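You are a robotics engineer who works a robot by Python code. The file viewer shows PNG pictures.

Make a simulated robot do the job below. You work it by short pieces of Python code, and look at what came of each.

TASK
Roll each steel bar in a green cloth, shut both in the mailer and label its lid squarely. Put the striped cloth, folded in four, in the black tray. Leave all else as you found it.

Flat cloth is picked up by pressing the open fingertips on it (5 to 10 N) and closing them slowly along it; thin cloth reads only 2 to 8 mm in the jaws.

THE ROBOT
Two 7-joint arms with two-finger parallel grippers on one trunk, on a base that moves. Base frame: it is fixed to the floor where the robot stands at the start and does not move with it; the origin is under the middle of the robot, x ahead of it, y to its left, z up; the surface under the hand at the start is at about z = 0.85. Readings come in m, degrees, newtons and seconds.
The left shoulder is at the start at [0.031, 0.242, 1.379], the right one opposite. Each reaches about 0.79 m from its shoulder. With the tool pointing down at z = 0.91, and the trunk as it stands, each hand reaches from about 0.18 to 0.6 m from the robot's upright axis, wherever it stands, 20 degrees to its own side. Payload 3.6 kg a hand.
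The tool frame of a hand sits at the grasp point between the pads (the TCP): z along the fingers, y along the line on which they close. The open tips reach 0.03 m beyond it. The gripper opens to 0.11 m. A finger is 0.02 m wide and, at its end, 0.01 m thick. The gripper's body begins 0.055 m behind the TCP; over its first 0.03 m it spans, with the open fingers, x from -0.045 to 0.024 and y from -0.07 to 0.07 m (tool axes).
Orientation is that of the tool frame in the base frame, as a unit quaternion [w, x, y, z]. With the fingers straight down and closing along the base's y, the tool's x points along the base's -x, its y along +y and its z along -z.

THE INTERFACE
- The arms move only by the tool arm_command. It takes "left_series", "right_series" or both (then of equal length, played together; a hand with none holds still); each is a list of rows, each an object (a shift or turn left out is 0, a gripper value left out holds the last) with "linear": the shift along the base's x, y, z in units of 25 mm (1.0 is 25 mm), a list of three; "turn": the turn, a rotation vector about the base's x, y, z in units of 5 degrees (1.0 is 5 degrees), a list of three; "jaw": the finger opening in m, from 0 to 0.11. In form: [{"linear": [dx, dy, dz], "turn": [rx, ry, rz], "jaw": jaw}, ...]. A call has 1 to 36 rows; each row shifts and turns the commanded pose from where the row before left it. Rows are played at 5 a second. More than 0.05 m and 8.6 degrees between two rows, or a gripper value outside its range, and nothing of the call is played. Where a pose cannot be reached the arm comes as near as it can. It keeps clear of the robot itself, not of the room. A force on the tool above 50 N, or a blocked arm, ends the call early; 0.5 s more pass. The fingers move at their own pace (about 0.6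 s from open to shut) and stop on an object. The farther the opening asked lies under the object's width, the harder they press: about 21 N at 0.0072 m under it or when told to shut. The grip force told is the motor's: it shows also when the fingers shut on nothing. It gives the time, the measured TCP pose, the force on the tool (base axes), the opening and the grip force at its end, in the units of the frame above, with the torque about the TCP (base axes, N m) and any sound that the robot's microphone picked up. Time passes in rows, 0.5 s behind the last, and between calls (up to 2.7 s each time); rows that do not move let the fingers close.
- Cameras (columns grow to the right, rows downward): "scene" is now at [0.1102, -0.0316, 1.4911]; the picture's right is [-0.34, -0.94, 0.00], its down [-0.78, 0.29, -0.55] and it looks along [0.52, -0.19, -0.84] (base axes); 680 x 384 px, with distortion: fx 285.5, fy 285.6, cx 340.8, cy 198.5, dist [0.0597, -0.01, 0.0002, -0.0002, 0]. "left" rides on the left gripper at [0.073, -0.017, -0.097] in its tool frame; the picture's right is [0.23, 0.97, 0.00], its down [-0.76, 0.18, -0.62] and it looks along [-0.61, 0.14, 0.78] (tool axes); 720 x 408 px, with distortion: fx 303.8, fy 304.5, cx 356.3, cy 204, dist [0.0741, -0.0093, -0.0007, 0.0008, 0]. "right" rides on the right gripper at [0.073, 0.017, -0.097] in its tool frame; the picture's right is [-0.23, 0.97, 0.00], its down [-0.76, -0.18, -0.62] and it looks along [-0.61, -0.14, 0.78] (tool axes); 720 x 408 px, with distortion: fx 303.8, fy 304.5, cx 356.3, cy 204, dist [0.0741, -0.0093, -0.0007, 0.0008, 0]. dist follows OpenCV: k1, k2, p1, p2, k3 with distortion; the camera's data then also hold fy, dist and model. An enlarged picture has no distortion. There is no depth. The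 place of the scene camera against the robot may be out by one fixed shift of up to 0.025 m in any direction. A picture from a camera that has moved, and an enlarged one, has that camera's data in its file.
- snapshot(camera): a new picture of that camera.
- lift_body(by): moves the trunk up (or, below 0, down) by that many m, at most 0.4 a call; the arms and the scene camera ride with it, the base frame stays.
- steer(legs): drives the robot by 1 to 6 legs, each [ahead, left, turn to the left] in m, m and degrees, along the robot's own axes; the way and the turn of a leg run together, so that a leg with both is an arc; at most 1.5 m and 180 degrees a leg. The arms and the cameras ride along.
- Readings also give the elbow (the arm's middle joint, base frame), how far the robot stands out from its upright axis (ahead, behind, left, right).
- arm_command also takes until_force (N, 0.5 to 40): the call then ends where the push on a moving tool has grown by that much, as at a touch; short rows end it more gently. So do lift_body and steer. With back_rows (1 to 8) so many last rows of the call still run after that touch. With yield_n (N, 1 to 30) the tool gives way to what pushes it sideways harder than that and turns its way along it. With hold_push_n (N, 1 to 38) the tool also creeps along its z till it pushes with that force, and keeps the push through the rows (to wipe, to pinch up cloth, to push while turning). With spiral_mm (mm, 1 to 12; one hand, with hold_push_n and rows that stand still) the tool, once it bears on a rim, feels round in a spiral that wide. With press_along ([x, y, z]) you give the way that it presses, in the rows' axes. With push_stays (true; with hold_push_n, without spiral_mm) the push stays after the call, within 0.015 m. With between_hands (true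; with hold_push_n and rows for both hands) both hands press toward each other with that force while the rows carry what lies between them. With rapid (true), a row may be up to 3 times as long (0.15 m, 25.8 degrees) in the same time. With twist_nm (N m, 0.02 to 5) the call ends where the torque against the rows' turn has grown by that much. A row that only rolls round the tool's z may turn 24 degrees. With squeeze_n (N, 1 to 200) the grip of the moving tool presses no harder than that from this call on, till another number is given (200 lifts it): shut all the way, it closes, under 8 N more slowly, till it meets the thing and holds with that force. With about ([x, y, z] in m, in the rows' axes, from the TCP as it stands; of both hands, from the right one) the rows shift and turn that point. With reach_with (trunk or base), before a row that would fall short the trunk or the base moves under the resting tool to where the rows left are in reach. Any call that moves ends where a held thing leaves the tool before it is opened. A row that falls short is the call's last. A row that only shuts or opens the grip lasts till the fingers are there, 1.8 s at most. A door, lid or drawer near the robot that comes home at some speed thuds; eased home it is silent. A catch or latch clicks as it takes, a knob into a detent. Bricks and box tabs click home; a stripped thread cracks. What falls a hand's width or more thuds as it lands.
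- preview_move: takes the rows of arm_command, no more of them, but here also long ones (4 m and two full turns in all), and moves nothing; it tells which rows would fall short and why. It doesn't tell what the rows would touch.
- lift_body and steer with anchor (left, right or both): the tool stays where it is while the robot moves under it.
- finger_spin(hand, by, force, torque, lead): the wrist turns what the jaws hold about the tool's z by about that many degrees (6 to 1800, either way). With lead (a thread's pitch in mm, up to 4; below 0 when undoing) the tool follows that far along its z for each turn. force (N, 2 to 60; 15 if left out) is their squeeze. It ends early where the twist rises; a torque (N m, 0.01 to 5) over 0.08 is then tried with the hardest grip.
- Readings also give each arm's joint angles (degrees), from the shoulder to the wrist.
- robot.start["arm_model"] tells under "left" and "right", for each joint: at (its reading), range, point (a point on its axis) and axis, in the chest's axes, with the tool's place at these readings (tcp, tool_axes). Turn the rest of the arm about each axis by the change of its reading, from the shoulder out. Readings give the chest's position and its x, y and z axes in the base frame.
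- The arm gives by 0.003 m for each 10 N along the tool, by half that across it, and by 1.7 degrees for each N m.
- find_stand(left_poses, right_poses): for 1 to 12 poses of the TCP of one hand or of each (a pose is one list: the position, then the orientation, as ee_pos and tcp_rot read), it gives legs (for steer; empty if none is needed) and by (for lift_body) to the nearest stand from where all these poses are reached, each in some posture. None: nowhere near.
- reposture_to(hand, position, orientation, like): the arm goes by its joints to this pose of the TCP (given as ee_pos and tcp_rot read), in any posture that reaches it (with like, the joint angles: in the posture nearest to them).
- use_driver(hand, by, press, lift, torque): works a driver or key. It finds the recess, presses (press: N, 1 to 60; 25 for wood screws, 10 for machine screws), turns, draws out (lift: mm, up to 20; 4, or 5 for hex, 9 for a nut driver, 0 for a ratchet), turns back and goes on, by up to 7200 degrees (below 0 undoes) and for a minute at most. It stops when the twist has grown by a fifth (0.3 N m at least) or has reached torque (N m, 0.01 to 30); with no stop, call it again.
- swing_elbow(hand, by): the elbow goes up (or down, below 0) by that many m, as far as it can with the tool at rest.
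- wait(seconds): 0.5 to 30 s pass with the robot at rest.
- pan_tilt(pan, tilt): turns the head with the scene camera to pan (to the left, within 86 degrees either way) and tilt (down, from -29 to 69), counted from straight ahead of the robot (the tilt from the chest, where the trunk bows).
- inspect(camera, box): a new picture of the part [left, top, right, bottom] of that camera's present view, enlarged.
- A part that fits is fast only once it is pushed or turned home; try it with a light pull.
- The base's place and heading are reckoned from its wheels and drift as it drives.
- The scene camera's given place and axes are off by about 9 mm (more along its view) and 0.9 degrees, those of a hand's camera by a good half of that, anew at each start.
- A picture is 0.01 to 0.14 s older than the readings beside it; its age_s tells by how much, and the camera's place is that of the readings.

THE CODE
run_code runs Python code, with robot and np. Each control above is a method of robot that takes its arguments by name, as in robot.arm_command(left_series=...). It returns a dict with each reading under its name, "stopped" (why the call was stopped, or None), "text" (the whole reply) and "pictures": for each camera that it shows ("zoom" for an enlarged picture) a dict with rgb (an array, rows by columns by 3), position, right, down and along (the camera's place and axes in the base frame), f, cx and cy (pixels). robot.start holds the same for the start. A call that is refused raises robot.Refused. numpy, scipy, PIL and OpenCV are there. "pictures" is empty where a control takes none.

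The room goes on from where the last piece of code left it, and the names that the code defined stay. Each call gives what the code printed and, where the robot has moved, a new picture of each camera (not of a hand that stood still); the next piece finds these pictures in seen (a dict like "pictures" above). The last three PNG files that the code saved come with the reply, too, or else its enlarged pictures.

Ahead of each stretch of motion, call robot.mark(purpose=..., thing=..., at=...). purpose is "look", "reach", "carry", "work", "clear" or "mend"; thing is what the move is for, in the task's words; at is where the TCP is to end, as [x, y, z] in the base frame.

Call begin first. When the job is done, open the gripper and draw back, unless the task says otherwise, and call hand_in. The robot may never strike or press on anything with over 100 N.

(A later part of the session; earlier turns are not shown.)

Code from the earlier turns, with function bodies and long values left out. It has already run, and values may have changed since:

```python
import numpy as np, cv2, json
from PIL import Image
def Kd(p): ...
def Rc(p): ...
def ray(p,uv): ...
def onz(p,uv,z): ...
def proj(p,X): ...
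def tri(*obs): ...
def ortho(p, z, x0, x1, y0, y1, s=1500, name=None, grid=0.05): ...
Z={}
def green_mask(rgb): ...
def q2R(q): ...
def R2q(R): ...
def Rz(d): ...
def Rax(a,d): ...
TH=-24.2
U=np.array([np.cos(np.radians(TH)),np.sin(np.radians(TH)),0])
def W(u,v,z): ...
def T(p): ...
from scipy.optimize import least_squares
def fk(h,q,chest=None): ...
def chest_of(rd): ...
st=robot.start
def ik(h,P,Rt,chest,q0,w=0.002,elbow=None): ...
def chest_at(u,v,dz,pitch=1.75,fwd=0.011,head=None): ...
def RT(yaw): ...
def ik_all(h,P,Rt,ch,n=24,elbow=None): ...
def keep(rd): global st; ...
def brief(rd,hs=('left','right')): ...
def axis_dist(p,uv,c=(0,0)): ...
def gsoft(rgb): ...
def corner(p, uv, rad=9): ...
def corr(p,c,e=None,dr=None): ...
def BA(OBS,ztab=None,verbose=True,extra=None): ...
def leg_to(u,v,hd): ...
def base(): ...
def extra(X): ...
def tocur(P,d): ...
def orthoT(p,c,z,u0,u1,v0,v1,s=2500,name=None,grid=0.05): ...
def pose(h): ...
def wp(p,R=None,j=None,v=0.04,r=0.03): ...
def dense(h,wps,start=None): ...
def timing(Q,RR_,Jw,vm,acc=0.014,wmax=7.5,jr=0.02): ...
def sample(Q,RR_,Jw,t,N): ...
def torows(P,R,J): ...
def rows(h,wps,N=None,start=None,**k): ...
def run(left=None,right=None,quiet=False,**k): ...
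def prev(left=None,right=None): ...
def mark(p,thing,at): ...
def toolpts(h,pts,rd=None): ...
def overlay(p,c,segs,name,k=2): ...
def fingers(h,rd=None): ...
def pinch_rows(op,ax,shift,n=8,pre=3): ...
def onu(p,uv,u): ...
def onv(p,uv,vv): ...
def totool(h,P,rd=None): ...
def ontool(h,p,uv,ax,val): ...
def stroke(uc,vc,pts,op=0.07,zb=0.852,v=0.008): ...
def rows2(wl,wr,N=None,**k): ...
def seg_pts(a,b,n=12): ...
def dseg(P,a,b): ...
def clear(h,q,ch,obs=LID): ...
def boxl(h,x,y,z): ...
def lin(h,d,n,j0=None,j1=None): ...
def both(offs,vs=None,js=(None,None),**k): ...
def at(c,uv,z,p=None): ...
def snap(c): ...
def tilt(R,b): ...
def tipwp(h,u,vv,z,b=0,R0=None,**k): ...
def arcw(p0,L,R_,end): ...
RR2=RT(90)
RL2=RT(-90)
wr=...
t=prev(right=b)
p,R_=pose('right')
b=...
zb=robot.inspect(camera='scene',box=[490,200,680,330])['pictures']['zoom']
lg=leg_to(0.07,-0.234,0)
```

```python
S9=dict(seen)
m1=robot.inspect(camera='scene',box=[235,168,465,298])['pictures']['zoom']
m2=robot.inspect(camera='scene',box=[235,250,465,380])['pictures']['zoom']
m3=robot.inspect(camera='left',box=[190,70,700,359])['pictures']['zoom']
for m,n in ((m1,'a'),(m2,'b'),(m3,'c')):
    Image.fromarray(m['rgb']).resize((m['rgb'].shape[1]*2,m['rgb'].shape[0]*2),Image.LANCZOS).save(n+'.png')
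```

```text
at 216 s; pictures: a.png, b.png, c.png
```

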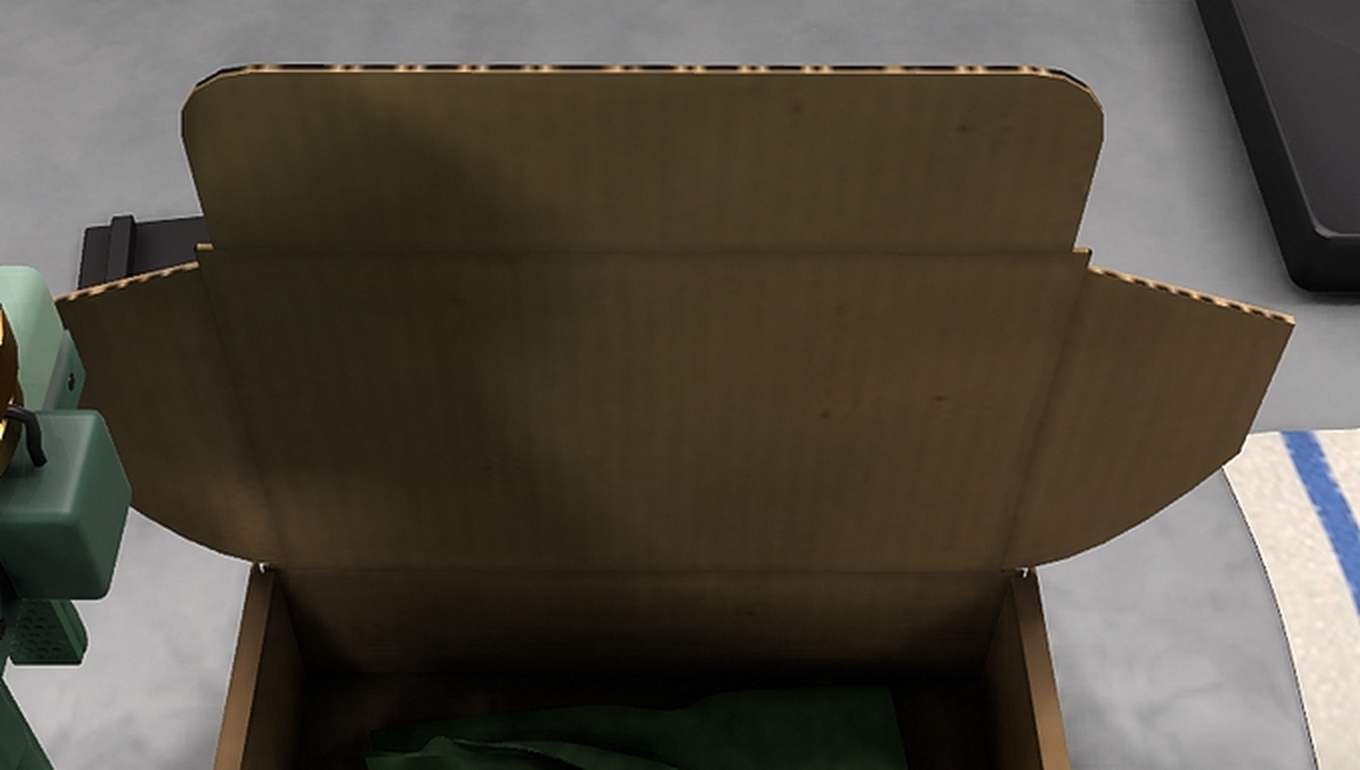

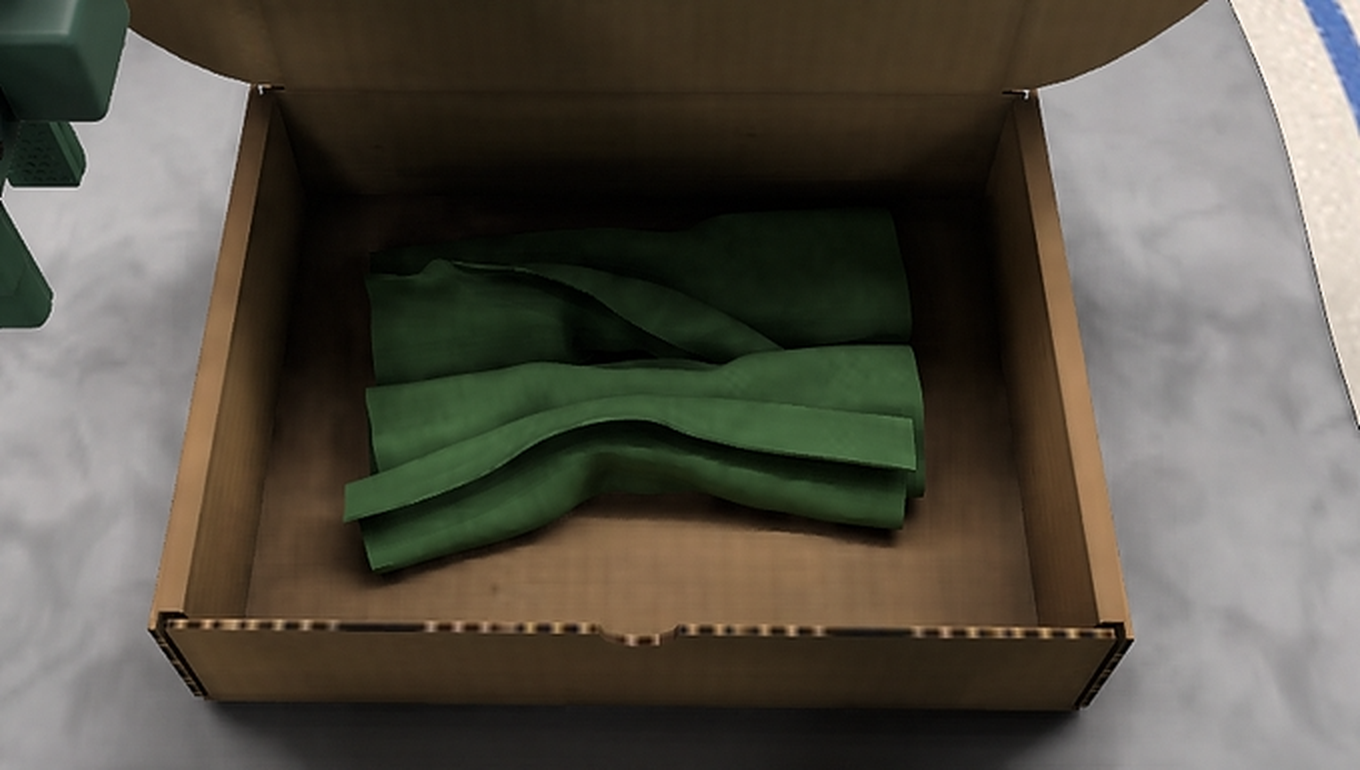

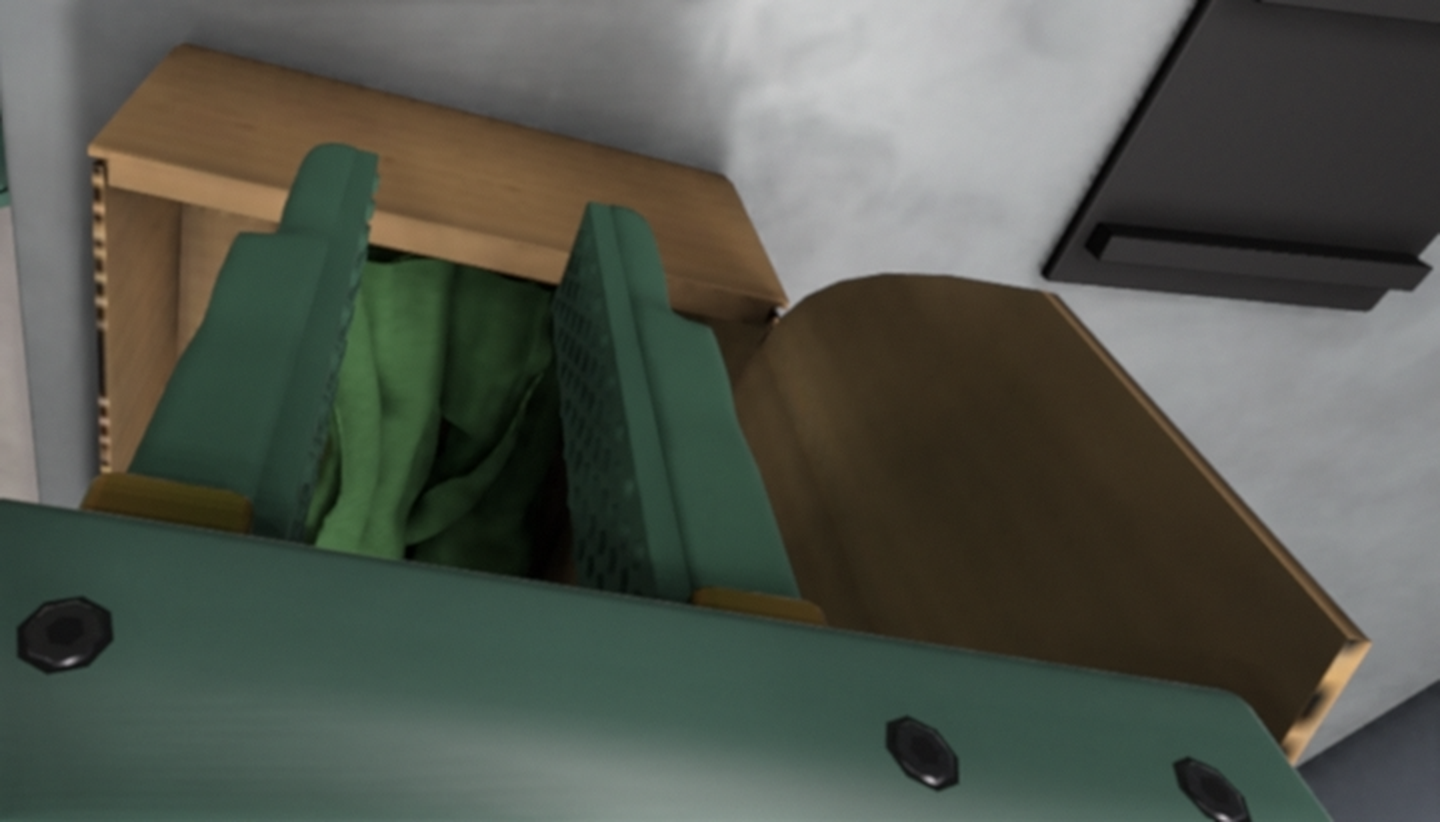

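```python
def h2(uv): return (np.array(uv,float)+0.5)/2-0.5
def tr(*obs):
    Xp,res=tri(*[(corr(p,c),h2(uv)) for c,p,uv in obs]);return T(Xp),res
print('wallFLo',tr(('scene',m2,(149,629)),('left',m3,(88,152))))
print('wallBLo',tr(('scene',m2,(250,85)),('left',m3,(787,303))))
print('botFL',tr(('scene',m2,(206,700)),('left',m3,(185,44))))
print('dustTop',tr(('scene',m1,(55,302)),('left',m3,(1352,640))))
for nm,uv in (('FL',(149,629)),('FR',(1133,638)),('BL',(250,85)),('BR',(1037,90)),('f1',(400,625)),('f2',(900,632)),('iL',(186,612)),('iR',(1099,622))): print(nm,at('scene',h2(uv),0.926,m2))
for nm,uv in (('bFL',(206,700)),('bFR',(1078,710))): print(nm,at('scene',h2(uv),0.851,m2))
print(at('left',h2((185,44)),0.851,m3),at('left',h2((727,176)),0.851,m3),at('left',h2((88,152)),0.926,m3),at('left',h2((787,303)),0.926,m3))
m1c=corr(m1,'scene')
for nm,uv in (('lidL',(197,250)),('lidR',(1089,254)),('tbL',(212,250)),('tbR',(1074,253)),('tsL',(182,122)),('tsR',(1103,128)),('ttL',(248,71)),('ttR',(1042,74)),('dL',(55,302)),('dR',(1294,324)),('dRl',(1241,451)),('dLb',(197,268)),('dRb',(1090,272)),('hinge',(640,571)),('crL',(271,560)),('crR',(1017,563)),('crL2',(203,280)),('crR2',(1082,285))):
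    print(nm,onu(m1c,h2(uv),0.529))
```

```text
wallFLo (array([ 0.3615, -0.0989,  0.9264]), array([0.0006, 0.0006]))
wallBLo (array([ 0.533 , -0.1007,  0.9251]), array([0.0006, 0.0006]))
botFL (array([ 0.3629, -0.0999,  0.8499]), array([0.0009, 0.0009]))
dustTop (array([ 0.5488, -0.0594,  1.0498]), array([0.0018, 0.0018]))
FL [ 0.3621 -0.0991  0.926 ]
FR [ 0.3588 -0.3681  0.926 ]
BL [ 0.5331 -0.1009  0.926 ]
BR [ 0.5293 -0.3709  0.926 ]
f1 [ 0.3629 -0.168   0.926 ]
f2 [ 0.3605 -0.3049  0.926 ]
iL [ 0.3664 -0.1085  0.926 ]
iR [ 0.3628 -0.3596  0.926 ]
bFL [ 0.3633 -0.1007  0.851 ]
bFR [ 0.3596 -0.3669  0.851 ]
[ 0.3625 -0.0989  0.851 ] [ 0.5326 -0.1012  0.851 ] [ 0.3609 -0.0987  0.926 ] [ 0.5318 -0.0999  0.926 ]
lidL [ 0.529  -0.1143  1.0923]
lidR [ 0.529  -0.3588  1.0882]
tbL [ 0.529  -0.1184  1.0923]
tbR [ 0.529  -0.3546  1.0886]
tsL [ 0.529  -0.1197  1.1407]
tsR [ 0.529  -0.3534  1.1363]
ttL [ 0.529  -0.1393  1.1579]
ttR [ 0.529  -0.3348  1.155 ]
dL [ 0.529  -0.07    1.0708]
dR [ 0.529  -0.4234  1.0574]
dRl [ 0.529  -0.4239  0.9948]
dLb [ 0.529  -0.1129  1.0849]
dRb [ 0.529  -0.3605  1.0807]
hinge [ 0.529  -0.2351  0.9262]
crL [ 0.529  -0.1097  0.9346]
crR [ 0.529  -0.3638  0.9299]
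crL2 [ 0.529  -0.1136  1.0798]
crR2 [ 0.529  -0.3593  1.0752]
at 216 s; pictures: none, as the robot has not moved
```

```python
print(onv(corr(m3,'left'),h2((1352,640)),-0.05),onv(corr(m3,'left'),h2((1048,293)),-0.05))
BY=-0.7;BH=np.array([0.5305,-0.2357,0.926])   # hinge middle
def BX(p): return BH+Rz(BY)@np.array(p,float)   # box coords -> table coords
RBX=Rz(TH+BY)                                    # box axes in the base frame
def Rb(x,z):
    x=np.array(x,float);z=np.array(z,float);z/=np.linalg.norm(z);x=x-z*(x@z);x/=np.linalg.norm(x);return RBX@np.array([x,np.cross(z,x),z]).T
def tuckpose(psi,side=1,lean=0,rad=0.04,tip=0.101,back=0.0):
    d=np.array([-np.sin(np.radians(psi)),0,np.cos(np.radians(psi))]);c=np.array([0,0,0.164])
    zt=np.array([0,-side,0])*np.cos(np.radians(lean))-d*np.sin(np.radians(lean))
    p=c+d*rad+np.array([0,side*tip,0])-zt*(0.03+back)
    return BX(p),Rb(-d,zt)
ch=chest_of(st);q=st['left_joint angles']
for psi,back in ((0,0.05),(0,0),(45,0),(90,0),(140,0),(105,0.05)):
    p,R_=tuckpose(psi,back=back);q,ep,er,pts=ik('left',W(*p),R_,ch,q);print(psi,p,q.round(0),round(ep,3),T(pts[3]))
p,R_=tuckpose(0,back=0.045)
wl=[wp((0.455,-0.025,1.10),Rax(U,-40)@RL2,0.04,r=0.04),wp(p+[-0.01,0.005,0],R_,0.04,r=0.01),wp(p,R_,0.04)]
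a=rows('left',wl);prev(left=a)
```

```text
[ 0.5337 -0.05    1.0595] [ 0.5342 -0.05    0.9947]
0 [ 0.5327 -0.0547  1.13  ] [  27.   30.   -8.   87.  152. -102.  -42.] 0.0 [0.252  0.1506 1.0715]
0 [ 0.5321 -0.1047  1.13  ] [ 27.  25. -11.  91. 144. -97. -41.] 0.0 [0.2565 0.124  1.0589]
45 [ 0.5038 -0.1044  1.1183] [  20.   16.    1.   97.  141. -108.  -77.] 0.0 [0.2302 0.0854 1.031 ]
90 [ 0.4921 -0.1042  1.09  ] [  17.    6.   10.   96.  141. -124. -116.] 0.0 [0.2188 0.037  1.0162]
140 [ 0.5064 -0.1044  1.0594] [  21.   -4.   21.   88.  143. -145. -158.] 0.0 [ 0.2391 -0.0127  1.0217]
105 [ 0.4941 -0.0542  1.0796] [  18.   10.   14.   90.  149. -132. -129.] 0.0 [0.2227 0.0614 1.0219]
preview 15 rows: every row is in reach
at 216 s; pictures: scene
```

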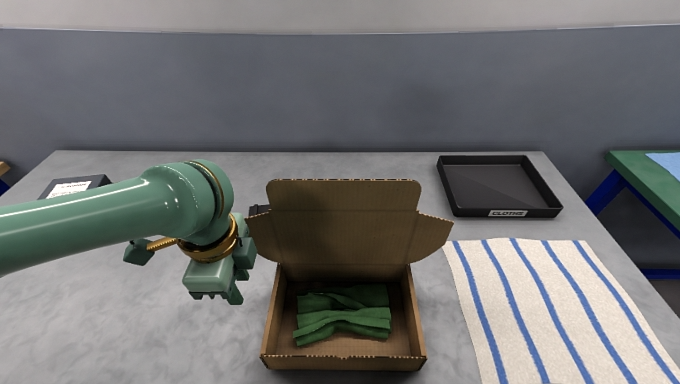

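```python
mark('reach','mailer (tuck flap)',tuckpose(0)[0])
run(left=a)
zz=robot.inspect(camera='scene',box=[190,130,350,230])['pictures']['zoom']
```

```text
t 219.8 stopped None
left T [ 0.5342 -0.0597  1.1293] F [ 0.6  0.3 -0.1] open 0.0401 grip 0.1 q [32.6, 43.1, -28.5, 87.1, 162.5, -85.7, -58.4] el [0.256 0.203 1.115]
  | left joints allow a turn about the tool's z of: [180.0, -230.0]
at 220 s; pictures: scene, left, 266_zoom.png
```

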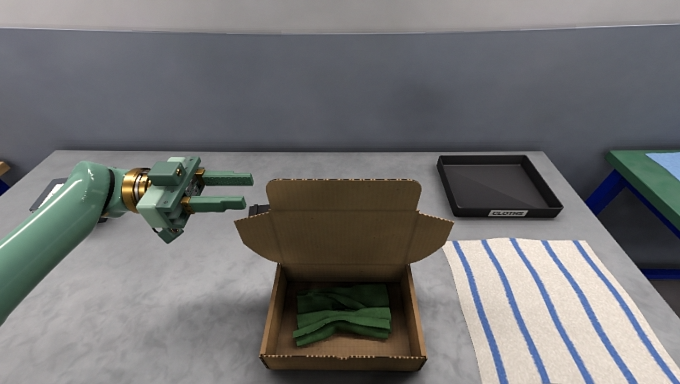

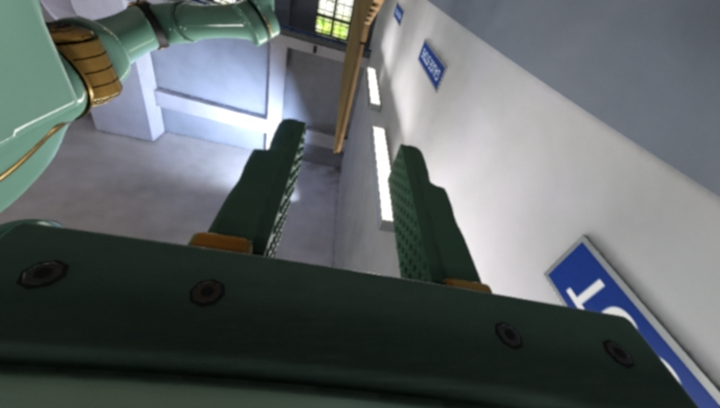

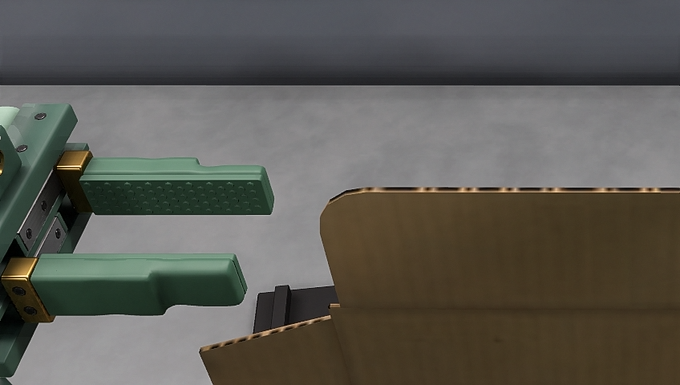

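```python
lc=corr(seen['left'],'left');print([onv(lc,uv,-0.12) for uv in ((344,110),(350,80),(358,40))],onv(lc,(339,152),-0.14))
p0,R0=tuckpose(0)
a0=rows('left',[wp(p0,R0,0.022,v=0.015)])+[dict(jaw=0.0)]
a1=rows('left',[wp(*tuckpose(ps),0.0,r=0,v=0.03) for ps in range(10,141,10)],start=(p0,R0),wmax=8.2)
for r_ in a1: r_['jaw']=0.0
prev(left=a0+a1)
```

```text
[array([ 0.5309, -0.12  ,  1.1225]), array([ 0.5307, -0.12  ,  1.1074]), array([ 0.5304, -0.12  ,  1.0901])] [ 0.5344 -0.14    1.1582]
preview 25 rows: every row is in reach
at 220 s; pictures: scene
```

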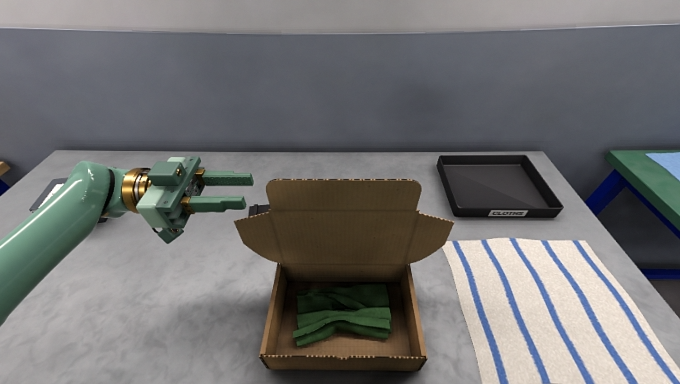

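```python
run(left=a0,squeeze_n=10)
assert 0.0005<st['left_opening']<0.006 and not st['stopped']
mark('work','mailer (crease the tuck flap)',tuckpose(140)[0])
run(left=a1[:11]);print(st['left_ft_torque'],T(st['left_ft_torque']))
```

```text
t 222.5 stopped None
left T [ 0.5312 -0.1042  1.132 ] F [0.2 0.5 0.9] open 0.0022 grip 11.0 q [30.8, 36.0, -25.4, 91.0, 152.6, -82.6, -53.5] el [0.262 0.17  1.094]
  | left joints allow a turn about the tool's z of: [180.0, -240.0]
t 225.1 stopped None
left T [ 0.4916 -0.1038  1.1007] F [-1.2 -0.7  1.8] open 0.0031 grip 9.2 q [17.1, 22.8, -5.8, 97.5, 142.4, -99.0, -116.0] el [0.217 0.118 1.038]
  | left joints allow a turn about the tool's z of: [100.0, -320.0]
[0.09, 0.13, 0.04] [0.0288 0.1555 0.04  ]
at 225 s; pictures: scene, left
```

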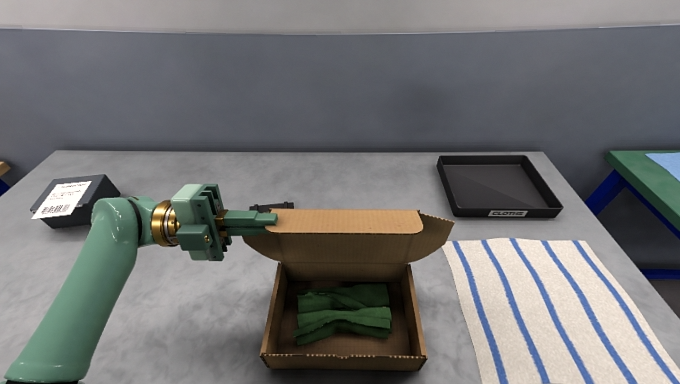

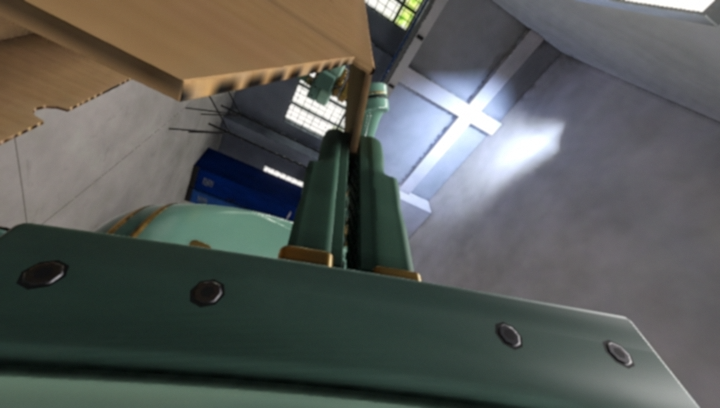

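```python
def crease_moment(h,c,ax):
    r_=T(st[h+'_ee_pos'])-c;return (T(st[h+'_ft_torque'])+np.cross(r_,T(st[h+'_contact_force'])))@ax
run(left=a1[11:],squeeze_n=20);print('M',crease_moment('left',BX((0,0.12,0.164)),np.array([0,1,0])))
zz=robot.inspect(camera='left',box=[200,0,520,181])
```

```text
t 227.3 stopped None
left T [ 0.5061 -0.1035  1.0615] F [ 0.6  0.5 -0.2] open 0.0025 grip 21.0 q [19.0, 3.7, 11.9, 87.9, 139.7, -128.7, -168.8] el [0.227 0.022 1.023]
  | left joints allow a turn about the tool's z of: [30.0, -360.0]
M 0.2571133938674
at 227 s; pictures: scene, left, 274_zoom.png
```

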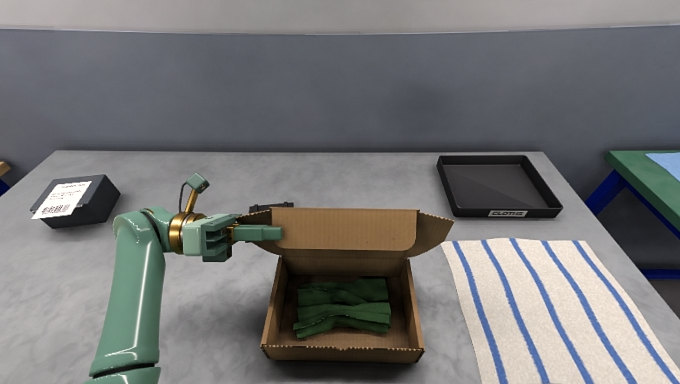

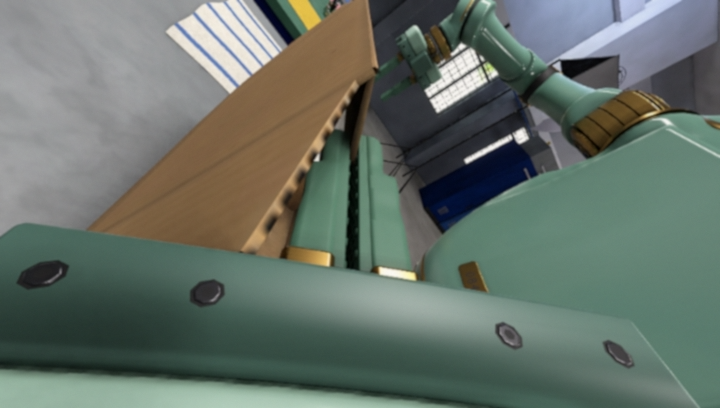

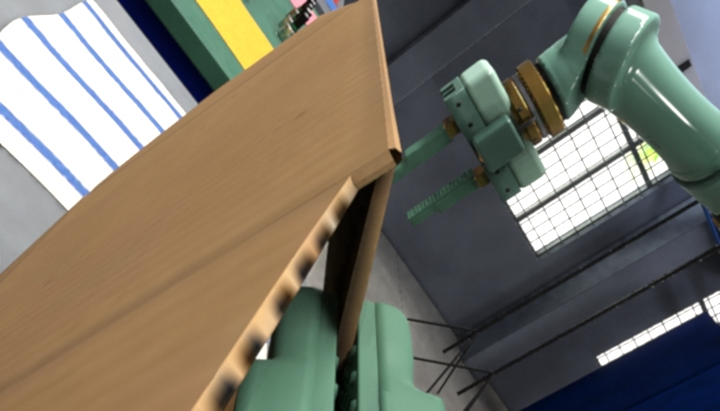

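```python
a=rows('left',[wp(*tuckpose(ps),0.0,r=0,v=0.03) for ps in (130,120,112)],start=tuckpose(140))
run(left=a+[dict(jaw=0.0)]*2);print('M',crease_moment('left',BX((0,0.12,0.164)),np.array([0,1,0])),T(st['left_ft_torque']))
zz=robot.inspect(camera='scene',box=[220,190,470,380])
```

```text
t 229.4 stopped None
left T [ 0.4946 -0.1041  1.0757] F [ 1.   0.9 -0.1] open 0.0023 grip 21.0 q [16.4, 8.7, 7.0, 93.5, 139.8, -119.4, -143.7] el [0.212 0.051 1.015]
  | left joints allow a turn about the tool's z of: [60.0, -360.0]
M 0.17268611055714597 [0.0347 0.191  0.01  ]
at 229 s; pictures: scene, left, 277_zoom.png
```

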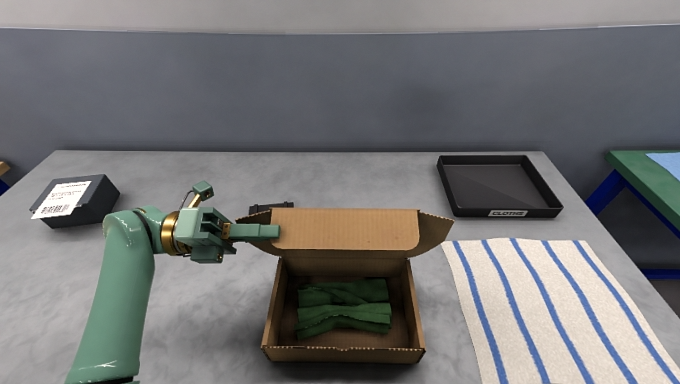

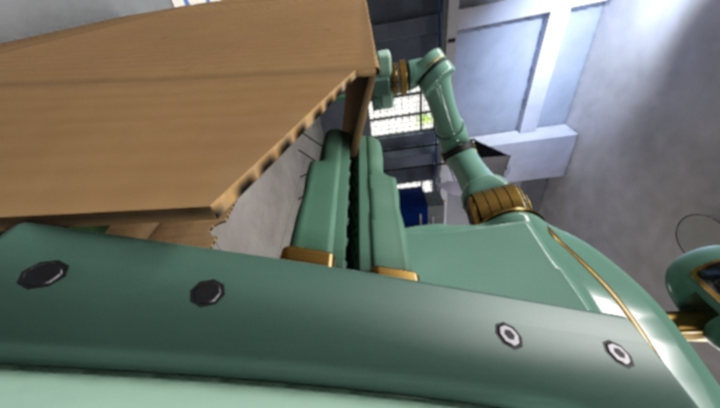

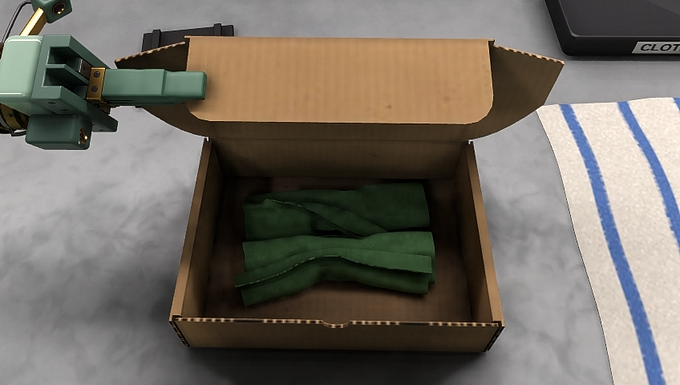

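```python
for i in range(3):
    keep(robot.wait(seconds=2));print(st['t'],T(st['left_contact_force']),T(st['left_ft_torque']),crease_moment('left',BX((0,0.12,0.164)),np.array([0,1,0])),T(st['right_ft_torque']))
zz=robot.inspect(camera='scene',box=[235,250,465,380])['pictures']['zoom']
```

```text
231.4 [0.6754 1.1806 0.3   ] [0.0338 0.1687 0.    ] 0.17024532128126915 [ 0.0082 -0.0182 -0.03  ]
233.4 [-0.0728  0.4058 -0.2   ] [ 0.0603  0.1586 -0.01  ] 0.1522175834142952 [-0.0255  0.0324 -0.02  ]
235.4 [ 0.0779  0.8025 -0.2   ] [0.0521 0.1769 0.    ] 0.1682873178522185 [ 0.0132 -0.005  -0.01  ]
at 235 s; pictures: scene, 282_zoom.png
```

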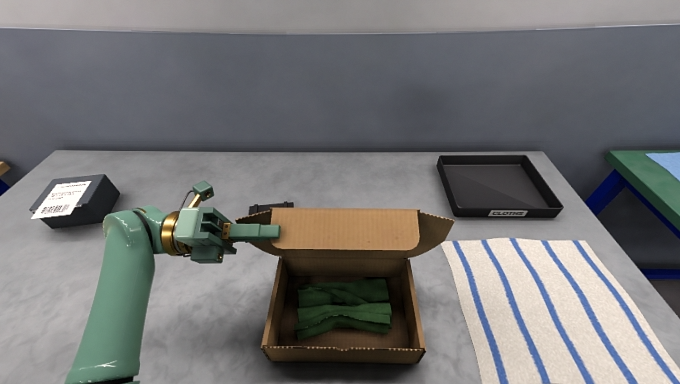

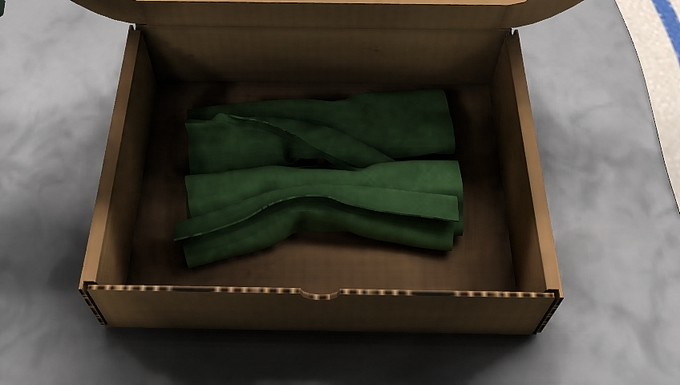

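```python
for nm,uv in (('FL',(79,287)),('FR',(563,298)),('BL',(130,26)),('BR',(517,30))): print(nm,at('scene',uv,0.926,zz))
for nm,uv in (('bFL',(104,325)),('bFR',(538,334))): print(nm,at('scene',uv,0.851,zz))
a=rows('left',[wp(*tuckpose(ps),0.0,r=0,v=0.03) for ps in (100,90,82)],start=tuckpose(112))
run(left=a+[dict(jaw=0.0)]*3);print('M',crease_moment('left',BX((0,0.12,0.164)),np.array([0,1,0])),T(st['left_ft_torque']))
```

```text
FL [ 0.3762 -0.0991  0.926 ]
FR [ 0.3694 -0.3684  0.926 ]
BL [ 0.5461 -0.1026  0.926 ]
BR [ 0.541  -0.3718  0.926 ]
bFL [ 0.3773 -0.0992  0.851 ]
bFR [ 0.3712 -0.3684  0.851 ]
t 237.3 stopped None
left T [ 0.4911 -0.1037  1.0971] F [-0.3  0.2  0.4] open 0.0021 grip 21.3 q [16.2, 16.0, 0.7, 97.5, 140.4, -107.9, -116.8] el [0.213 0.084 1.025]
  | left joints allow a turn about the tool's z of: [90.0, -320.0]
M 0.1381960354136135 [0.032 0.124 0.07 ]
at 237 s; pictures: scene, left
```

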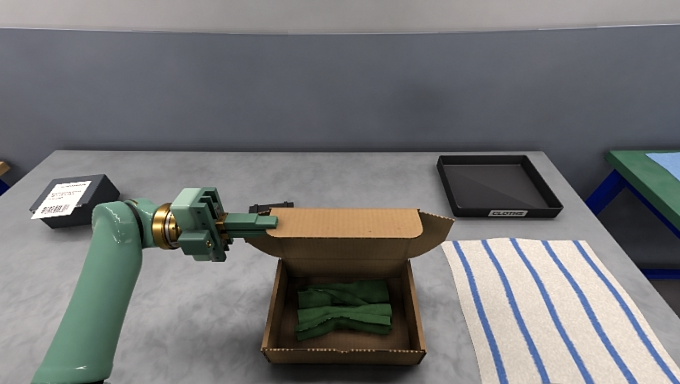

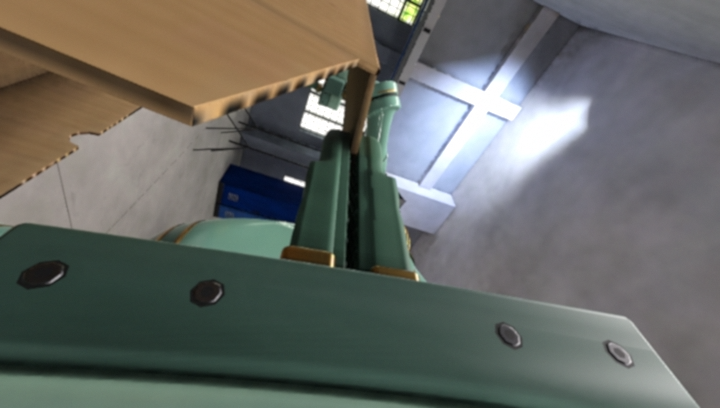

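```python
mark('clear','mailer (tuck flap)',tuckpose(45,back=0.04)[0])
a=rows('left',[wp(*tuckpose(ps),0.0,r=0,v=0.03) for ps in (70,60,52)],start=tuckpose(82))
run(left=a,quiet=True);print('M',crease_moment('left',BX((0,0.12,0.164)),np.array([0,1,0])))
p,R_=tuckpose(42);p=p+[0.008,0,0]
a=rows('left',[wp(p,R_,0.04,v=0.01,r=0.003),wp(p+[0,0.035,0.004],R_,0.04,v=0.02)],start=tuckpose(52))
run(left=a)
zz=robot.inspect(camera='scene',box=[220,160,470,380])
```

```text
M 0.024644264495608113
t 240.4 stopped None
left T [ 0.513  -0.0706  1.1242] F [-0.7  0.8  0.2] open 0.0398 grip 0.1 q [22.2, 28.1, -6.5, 93.2, 149.0, -100.4, -82.5] el [0.235 0.146 1.06 ]
  | left joints allow a turn about the tool's z of: [140.0, -270.0]
at 240 s; pictures: scene, left, 288_zoom.png
```

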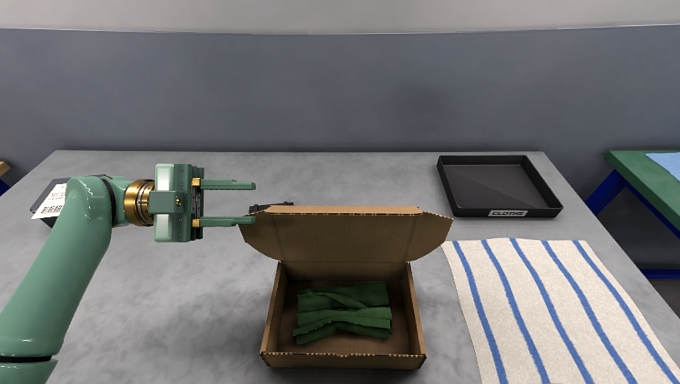

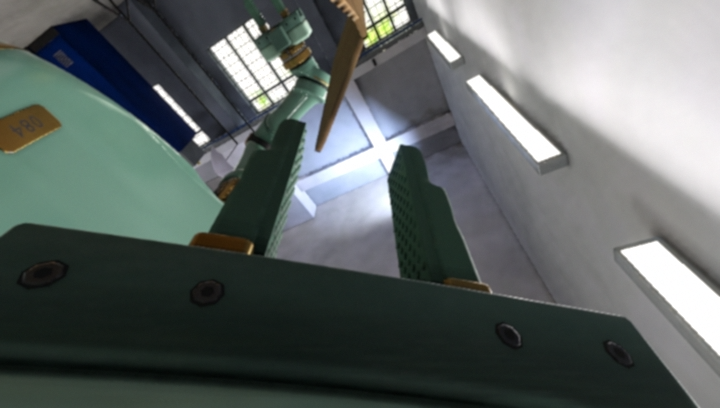

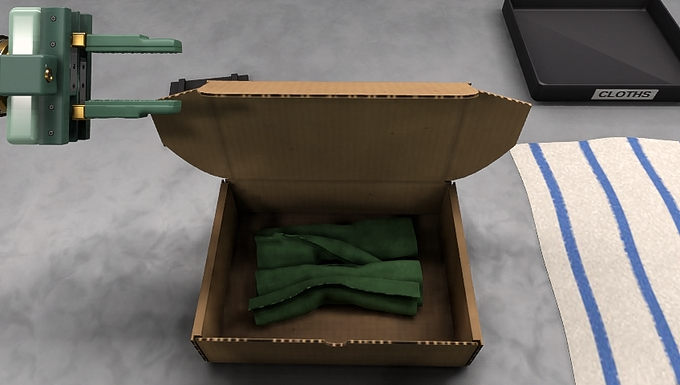

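```python
mark('reach','mailer (dust flaps, both hands)',(0.53,-0.07,1.07))
keep(robot.steer(legs=[leg_to(-0.03,-0.235,0)]));brief(st);print(base())
m1=robot.inspect(camera='scene',box=[250,160,450,273])['pictures']['zoom']
m2=robot.inspect(camera='scene',box=[250,225,450,338])['pictures']['zoom']
for m,n in ((m1,'a'),(m2,'b')):
    Image.fromarray(m['rgb']).resize((m['rgb'].shape[1]*2,m['rgb'].shape[0]*2),Image.LANCZOS).save(n+'.png')
```

```text
t 241.7 stopped None
left T [ 0.4148 -0.0579  1.1248] F [-0.1 -0.1 -1. ] open 0.0398 grip 0.1 q [22.2, 28.1, -6.5, 93.3, 148.9, -100.4, -82.4] el [0.132 0.155 1.057]
right T [ 0.2425 -0.6973  1.0281] F [0.4 0.3 0.4] open 0.036 grip 0.1 q [81.9, 102.5, -99.3, 125.2, 104.7, -85.5, -40.9] el [-0.021 -0.782  1.314]
(array([-0.0214, -0.2299]), 0.09999999999999787)
at 242 s; pictures: scene, right, left, a.png, b.png
```

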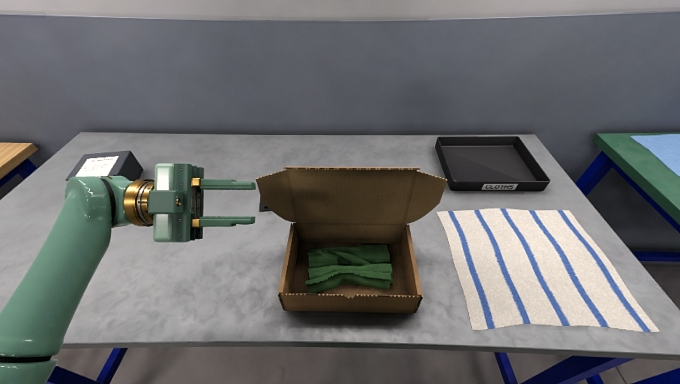

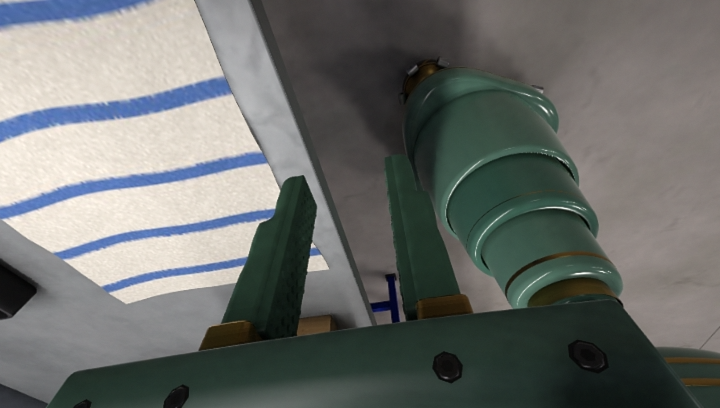

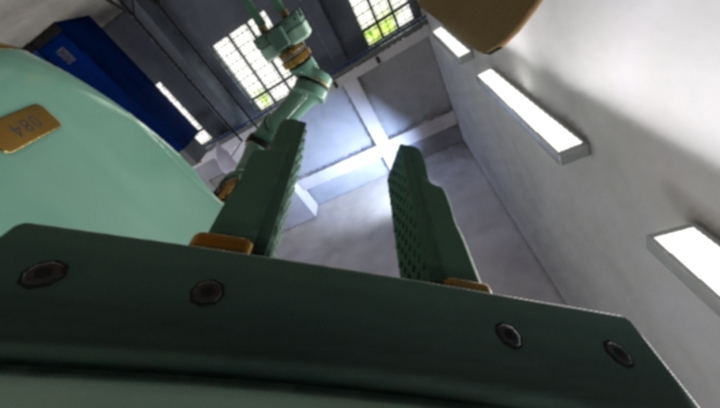

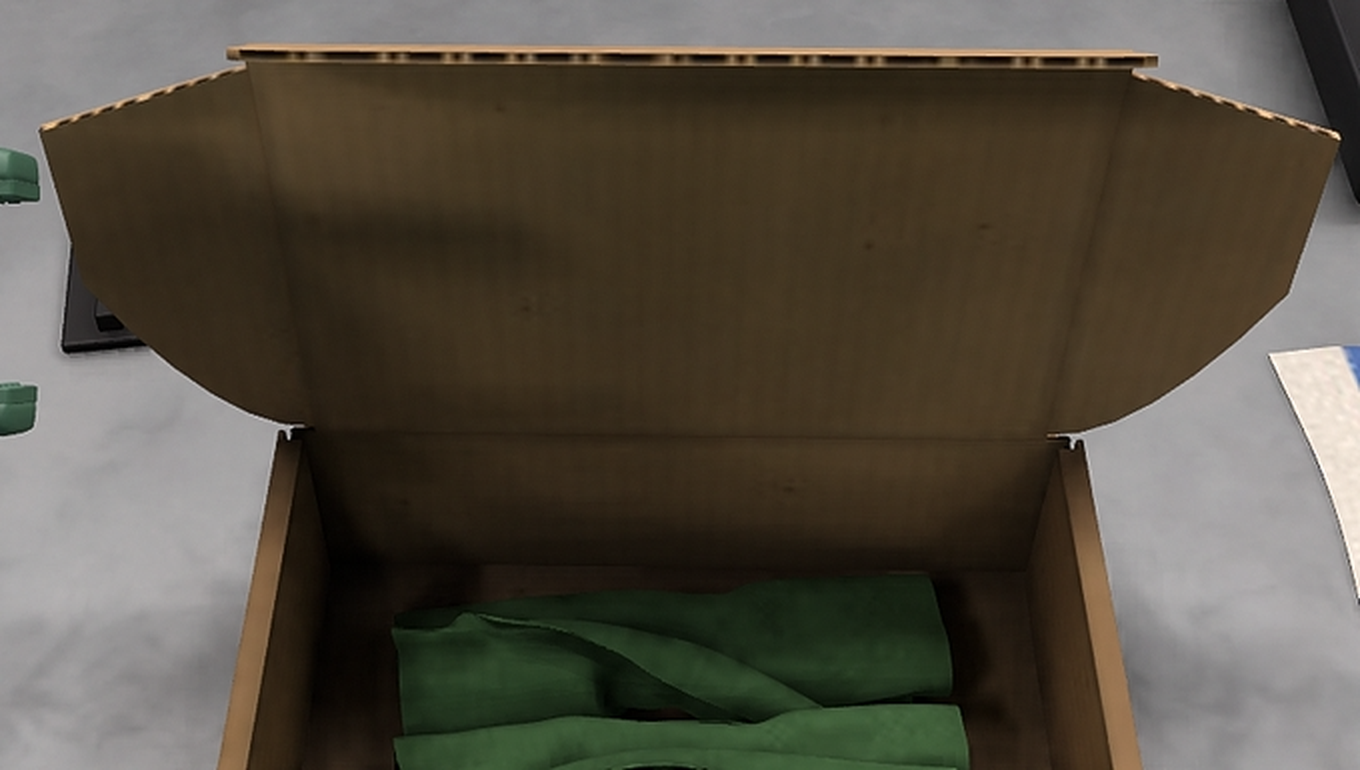

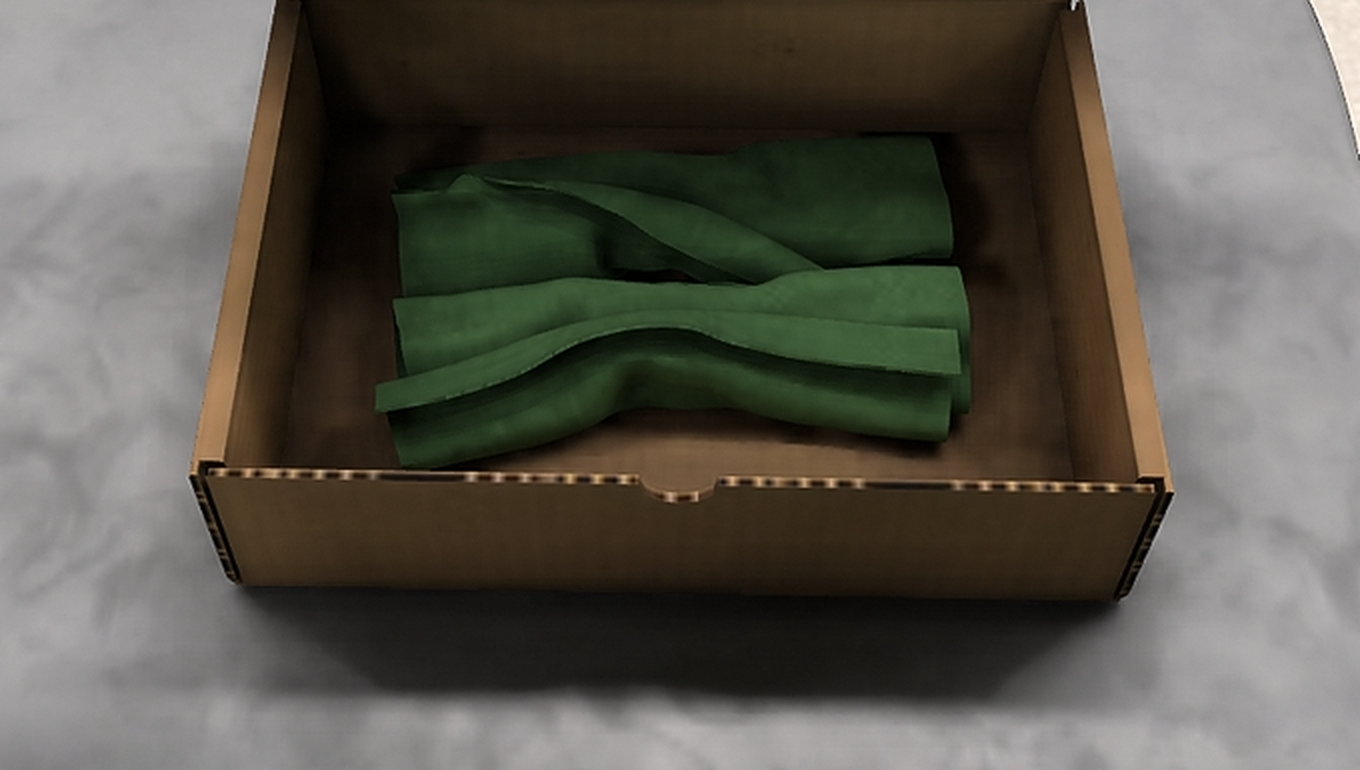

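```python
S10=dict(seen);Z['str_s']=robot.inspect(camera='scene',box=[420,120,680,345])['pictures']['zoom']
def fitbox(FL,FR,BL=None,BR=None):
    pts=[(FL,(-0.1705,0.135)),(FR,(-0.1705,-0.135))]+([(BL,(0.0005,0.135)),(BR,(0.0005,-0.135))] if BL is not None else [])
    o=least_squares(lambda x:np.concatenate([(x[:2]+(Rz(x[2])@np.r_[m,0])[:2]-p[:2]) for p,m in pts]),[0.53,-0.235,0]);return o.x,np.abs(o.fun).max()
c4=[at('scene',h2(uv),0.926,m) for uv,m in (((191,476),m2),((1174,492),m2),((279,431),m1),((1083,441),m1))];print(c4)
x,e=fitbox(*c4);print(x,e)
BY=x[2];BH=np.array([x[0],x[1],0.926]);RBX=Rz(TH+BY)
def toB(p): return Rz(-BY)@(np.array(p)-BH)
m1c=corr(m1,'scene')
for nm,uv,yy in (('dL',(41,131),0.1865),('dR',(1338,141),-0.1865),('dRl',(1289,291),-0.1865),('dLb',(244,70),0.124),('dRb',(1133,78),-0.124)):
    print(nm,toB(onu(m1c,h2(uv),BX((0,yy,0))[0])))
def dustpose(side,psi,phi=90,lean=33,rad=0.044,h=0.122,back=0.0):
    d=np.array([-np.sin(np.radians(psi)),side*np.cos(np.radians(psi)),0]);up=np.array([0,0,1.])
    zt=-up*np.cos(np.radians(lean))-d*np.sin(np.radians(lean))
    p=np.array([0,side*0.1232,0])+d*rad+up*h-zt*(0.03+back)
    L=Rax([0,-1,0],90-phi)
    return BX(L@p),Rb(L@d,L@zt)
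ch=chest_of(st)
for h,side,seed in (('left',1,[50,40,-50,90,130,-100,-30]),('right',-1,[50,40,-50,90,130,-100,-30])):
    q=seed
    for psi,phi,back in ((0,90,0.04),(0,90,0),(45,90,0),(92,90,0),(92,60,0),(92,36,0),(92,36,0.05)):
        p,R_=dustpose(side,psi,phi,back=back);q,ep,er,pts=ik(h,W(*p),R_,ch,q);print(h,psi,phi,p,q.round(0),round(ep,3),T(pts[3]).round(2),T(pts[5]).round(2))
```

```text
[array([ 0.3668, -0.0992,  0.926 ]), array([ 0.3619, -0.3686,  0.926 ]), array([ 0.5381, -0.1022,  0.926 ]), array([ 0.5328, -0.3719,  0.926 ])]
[ 0.5349 -0.2371 -1.0769] 0.00034816037585061466
dL [0.     0.1854 0.1359]
dR [-0.     -0.1845  0.1364]
dRl [-0.     -0.1855  0.0744]
dLb [0.     0.1234 0.1595]
dRb [-0.     -0.1226  0.1591]
left 0 90 [ 0.5388 -0.0318  1.1067] [  68.   34.  -51.   69.  126. -108.  -29.] 0.0 [0.27 0.17 1.21] [0.54 0.07 1.27]
left 0 90 [ 0.5383 -0.0535  1.0732] [  65.   31.  -52.   69.  121. -104.  -31.] 0.0 [0.27 0.15 1.2 ] [0.54 0.05 1.23]
left 45 90 [ 0.4954 -0.0704  1.0732] [ 51.  40. -47. 105.  87. -90.  29.] 0.0 [0.22 0.19 1.16] [0.42 0.   1.23]
left 92 90 [ 0.4769 -0.1148  1.0732] [  49.   24.  -52.  112.   69. -125.  101.] 0.0 [0.24 0.12 1.12] [ 0.37 -0.12  1.23]
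left 92 60 [ 0.4114 -0.1136  1.0233] [  40.   36.  -78.  126.   14. -105.  115.] 0.0 [0.19 0.17 1.1 ] [ 0.24 -0.11  1.11]
left 92 36 [ 0.3827 -0.1131  0.9637] [  36.   33.  -96.  108.  -25. -104.  140.] 0.0 [0.16 0.16 1.07] [ 0.19 -0.11  0.97]
left 92 36 [ 0.3328 -0.1131  0.9663] [  30.   34.  -97.  114.  -28. -111.  140.] 0.0 [0.14 0.16 1.06] [ 0.14 -0.11  0.98]
right 0 90 [ 0.531  -0.4423  1.1067] [  67.   37.  -50.   73.  126. -107.  -27.] 0.0 [ 0.26 -0.64  1.21] [ 0.53 -0.55  1.27]
right 0 90 [ 0.5314 -0.4206  1.0732] [  63.   34.  -51.   73.  121. -102.  -29.] 0.0 [ 0.26 -0.63  1.19] [ 0.53 -0.52  1.23]
right 45 90 [ 0.4891 -0.4021  1.0732] [ 49.  42. -46. 107.  86. -90.  31.] 0.0 [ 0.21 -0.66  1.15] [ 0.41 -0.47  1.23]
right 92 90 [ 0.4723 -0.357   1.0732] [  47.   24.  -50.  114.   69. -128.  103.] 0.0 [ 0.24 -0.58  1.11] [ 0.37 -0.35  1.23]
right 92 60 [ 0.4068 -0.3558  1.0233] [  39.   36.  -78.  127.   14. -108.  117.] 0.0 [ 0.18 -0.63  1.1 ] [ 0.24 -0.35  1.11]
right 92 36 [ 0.3781 -0.3552  0.9637] [  35.   33.  -96.  109.  -24. -108.  141.] 0.0 [ 0.16 -0.62  1.07] [ 0.19 -0.35  0.97]
right 92 36 [ 0.3282 -0.3533  0.9663] [  29.   34.  -97.  114.  -27. -114.  141.] 0.0 [ 0.14 -0.62  1.06] [ 0.14 -0.35  0.98]
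at 242 s; pictures: 294_zoom.png
```

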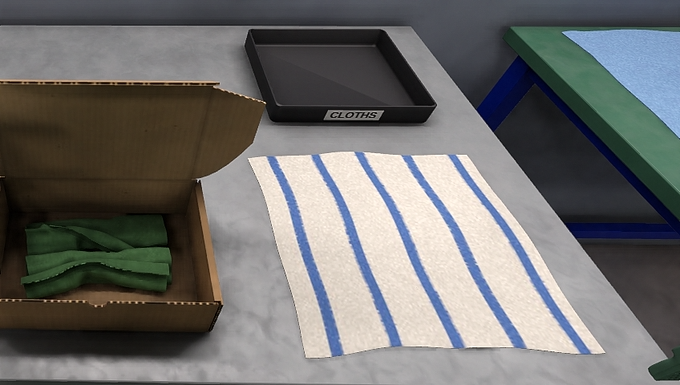

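```python
pL,RLd=dustpose(1,0,back=0.045);pR,RRd=dustpose(-1,0,back=0.045)
mark('reach','mailer (dust flaps, both hands)',dustpose(1,0)[0])
a,b=rows2([wp(pL+[-0.035,0.012,0.022],RLd,0.034,r=0.03),wp(pL,RLd,0.034,v=0.025)],[wp(pR+[-0.05,-0.04,0.025],RRd,0.034,r=0.04),wp(pR,RRd,0.034,v=0.025)])
t=prev(a,b)
if 'every row' in t: run(a,b)
```

```text
preview 14 rows: every row is in reach
t 244.9 stopped None
left T [ 0.5373 -0.0259  1.1103] F [ 0.1 -0.6 -0.3] open 0.0346 grip 0.2 q [65.8, 32.6, -44.8, 69.5, 124.9, -113.6, -25.9] el [0.27  0.164 1.203]
right T [ 0.5282 -0.4461  1.1119] F [ 0.6 -0.1  0.1] open 0.035 grip 0.0 q [86.4, 43.9, -85.6, 73.8, 139.6, -85.7, -39.6] el [ 0.26  -0.668  1.284]
  | left joints allow a turn about the tool's z of: [170.0, -230.0]
  | right joints allow a turn about the tool's z of: [230.0, -170.0]
at 245 s; pictures: scene, right, left
```

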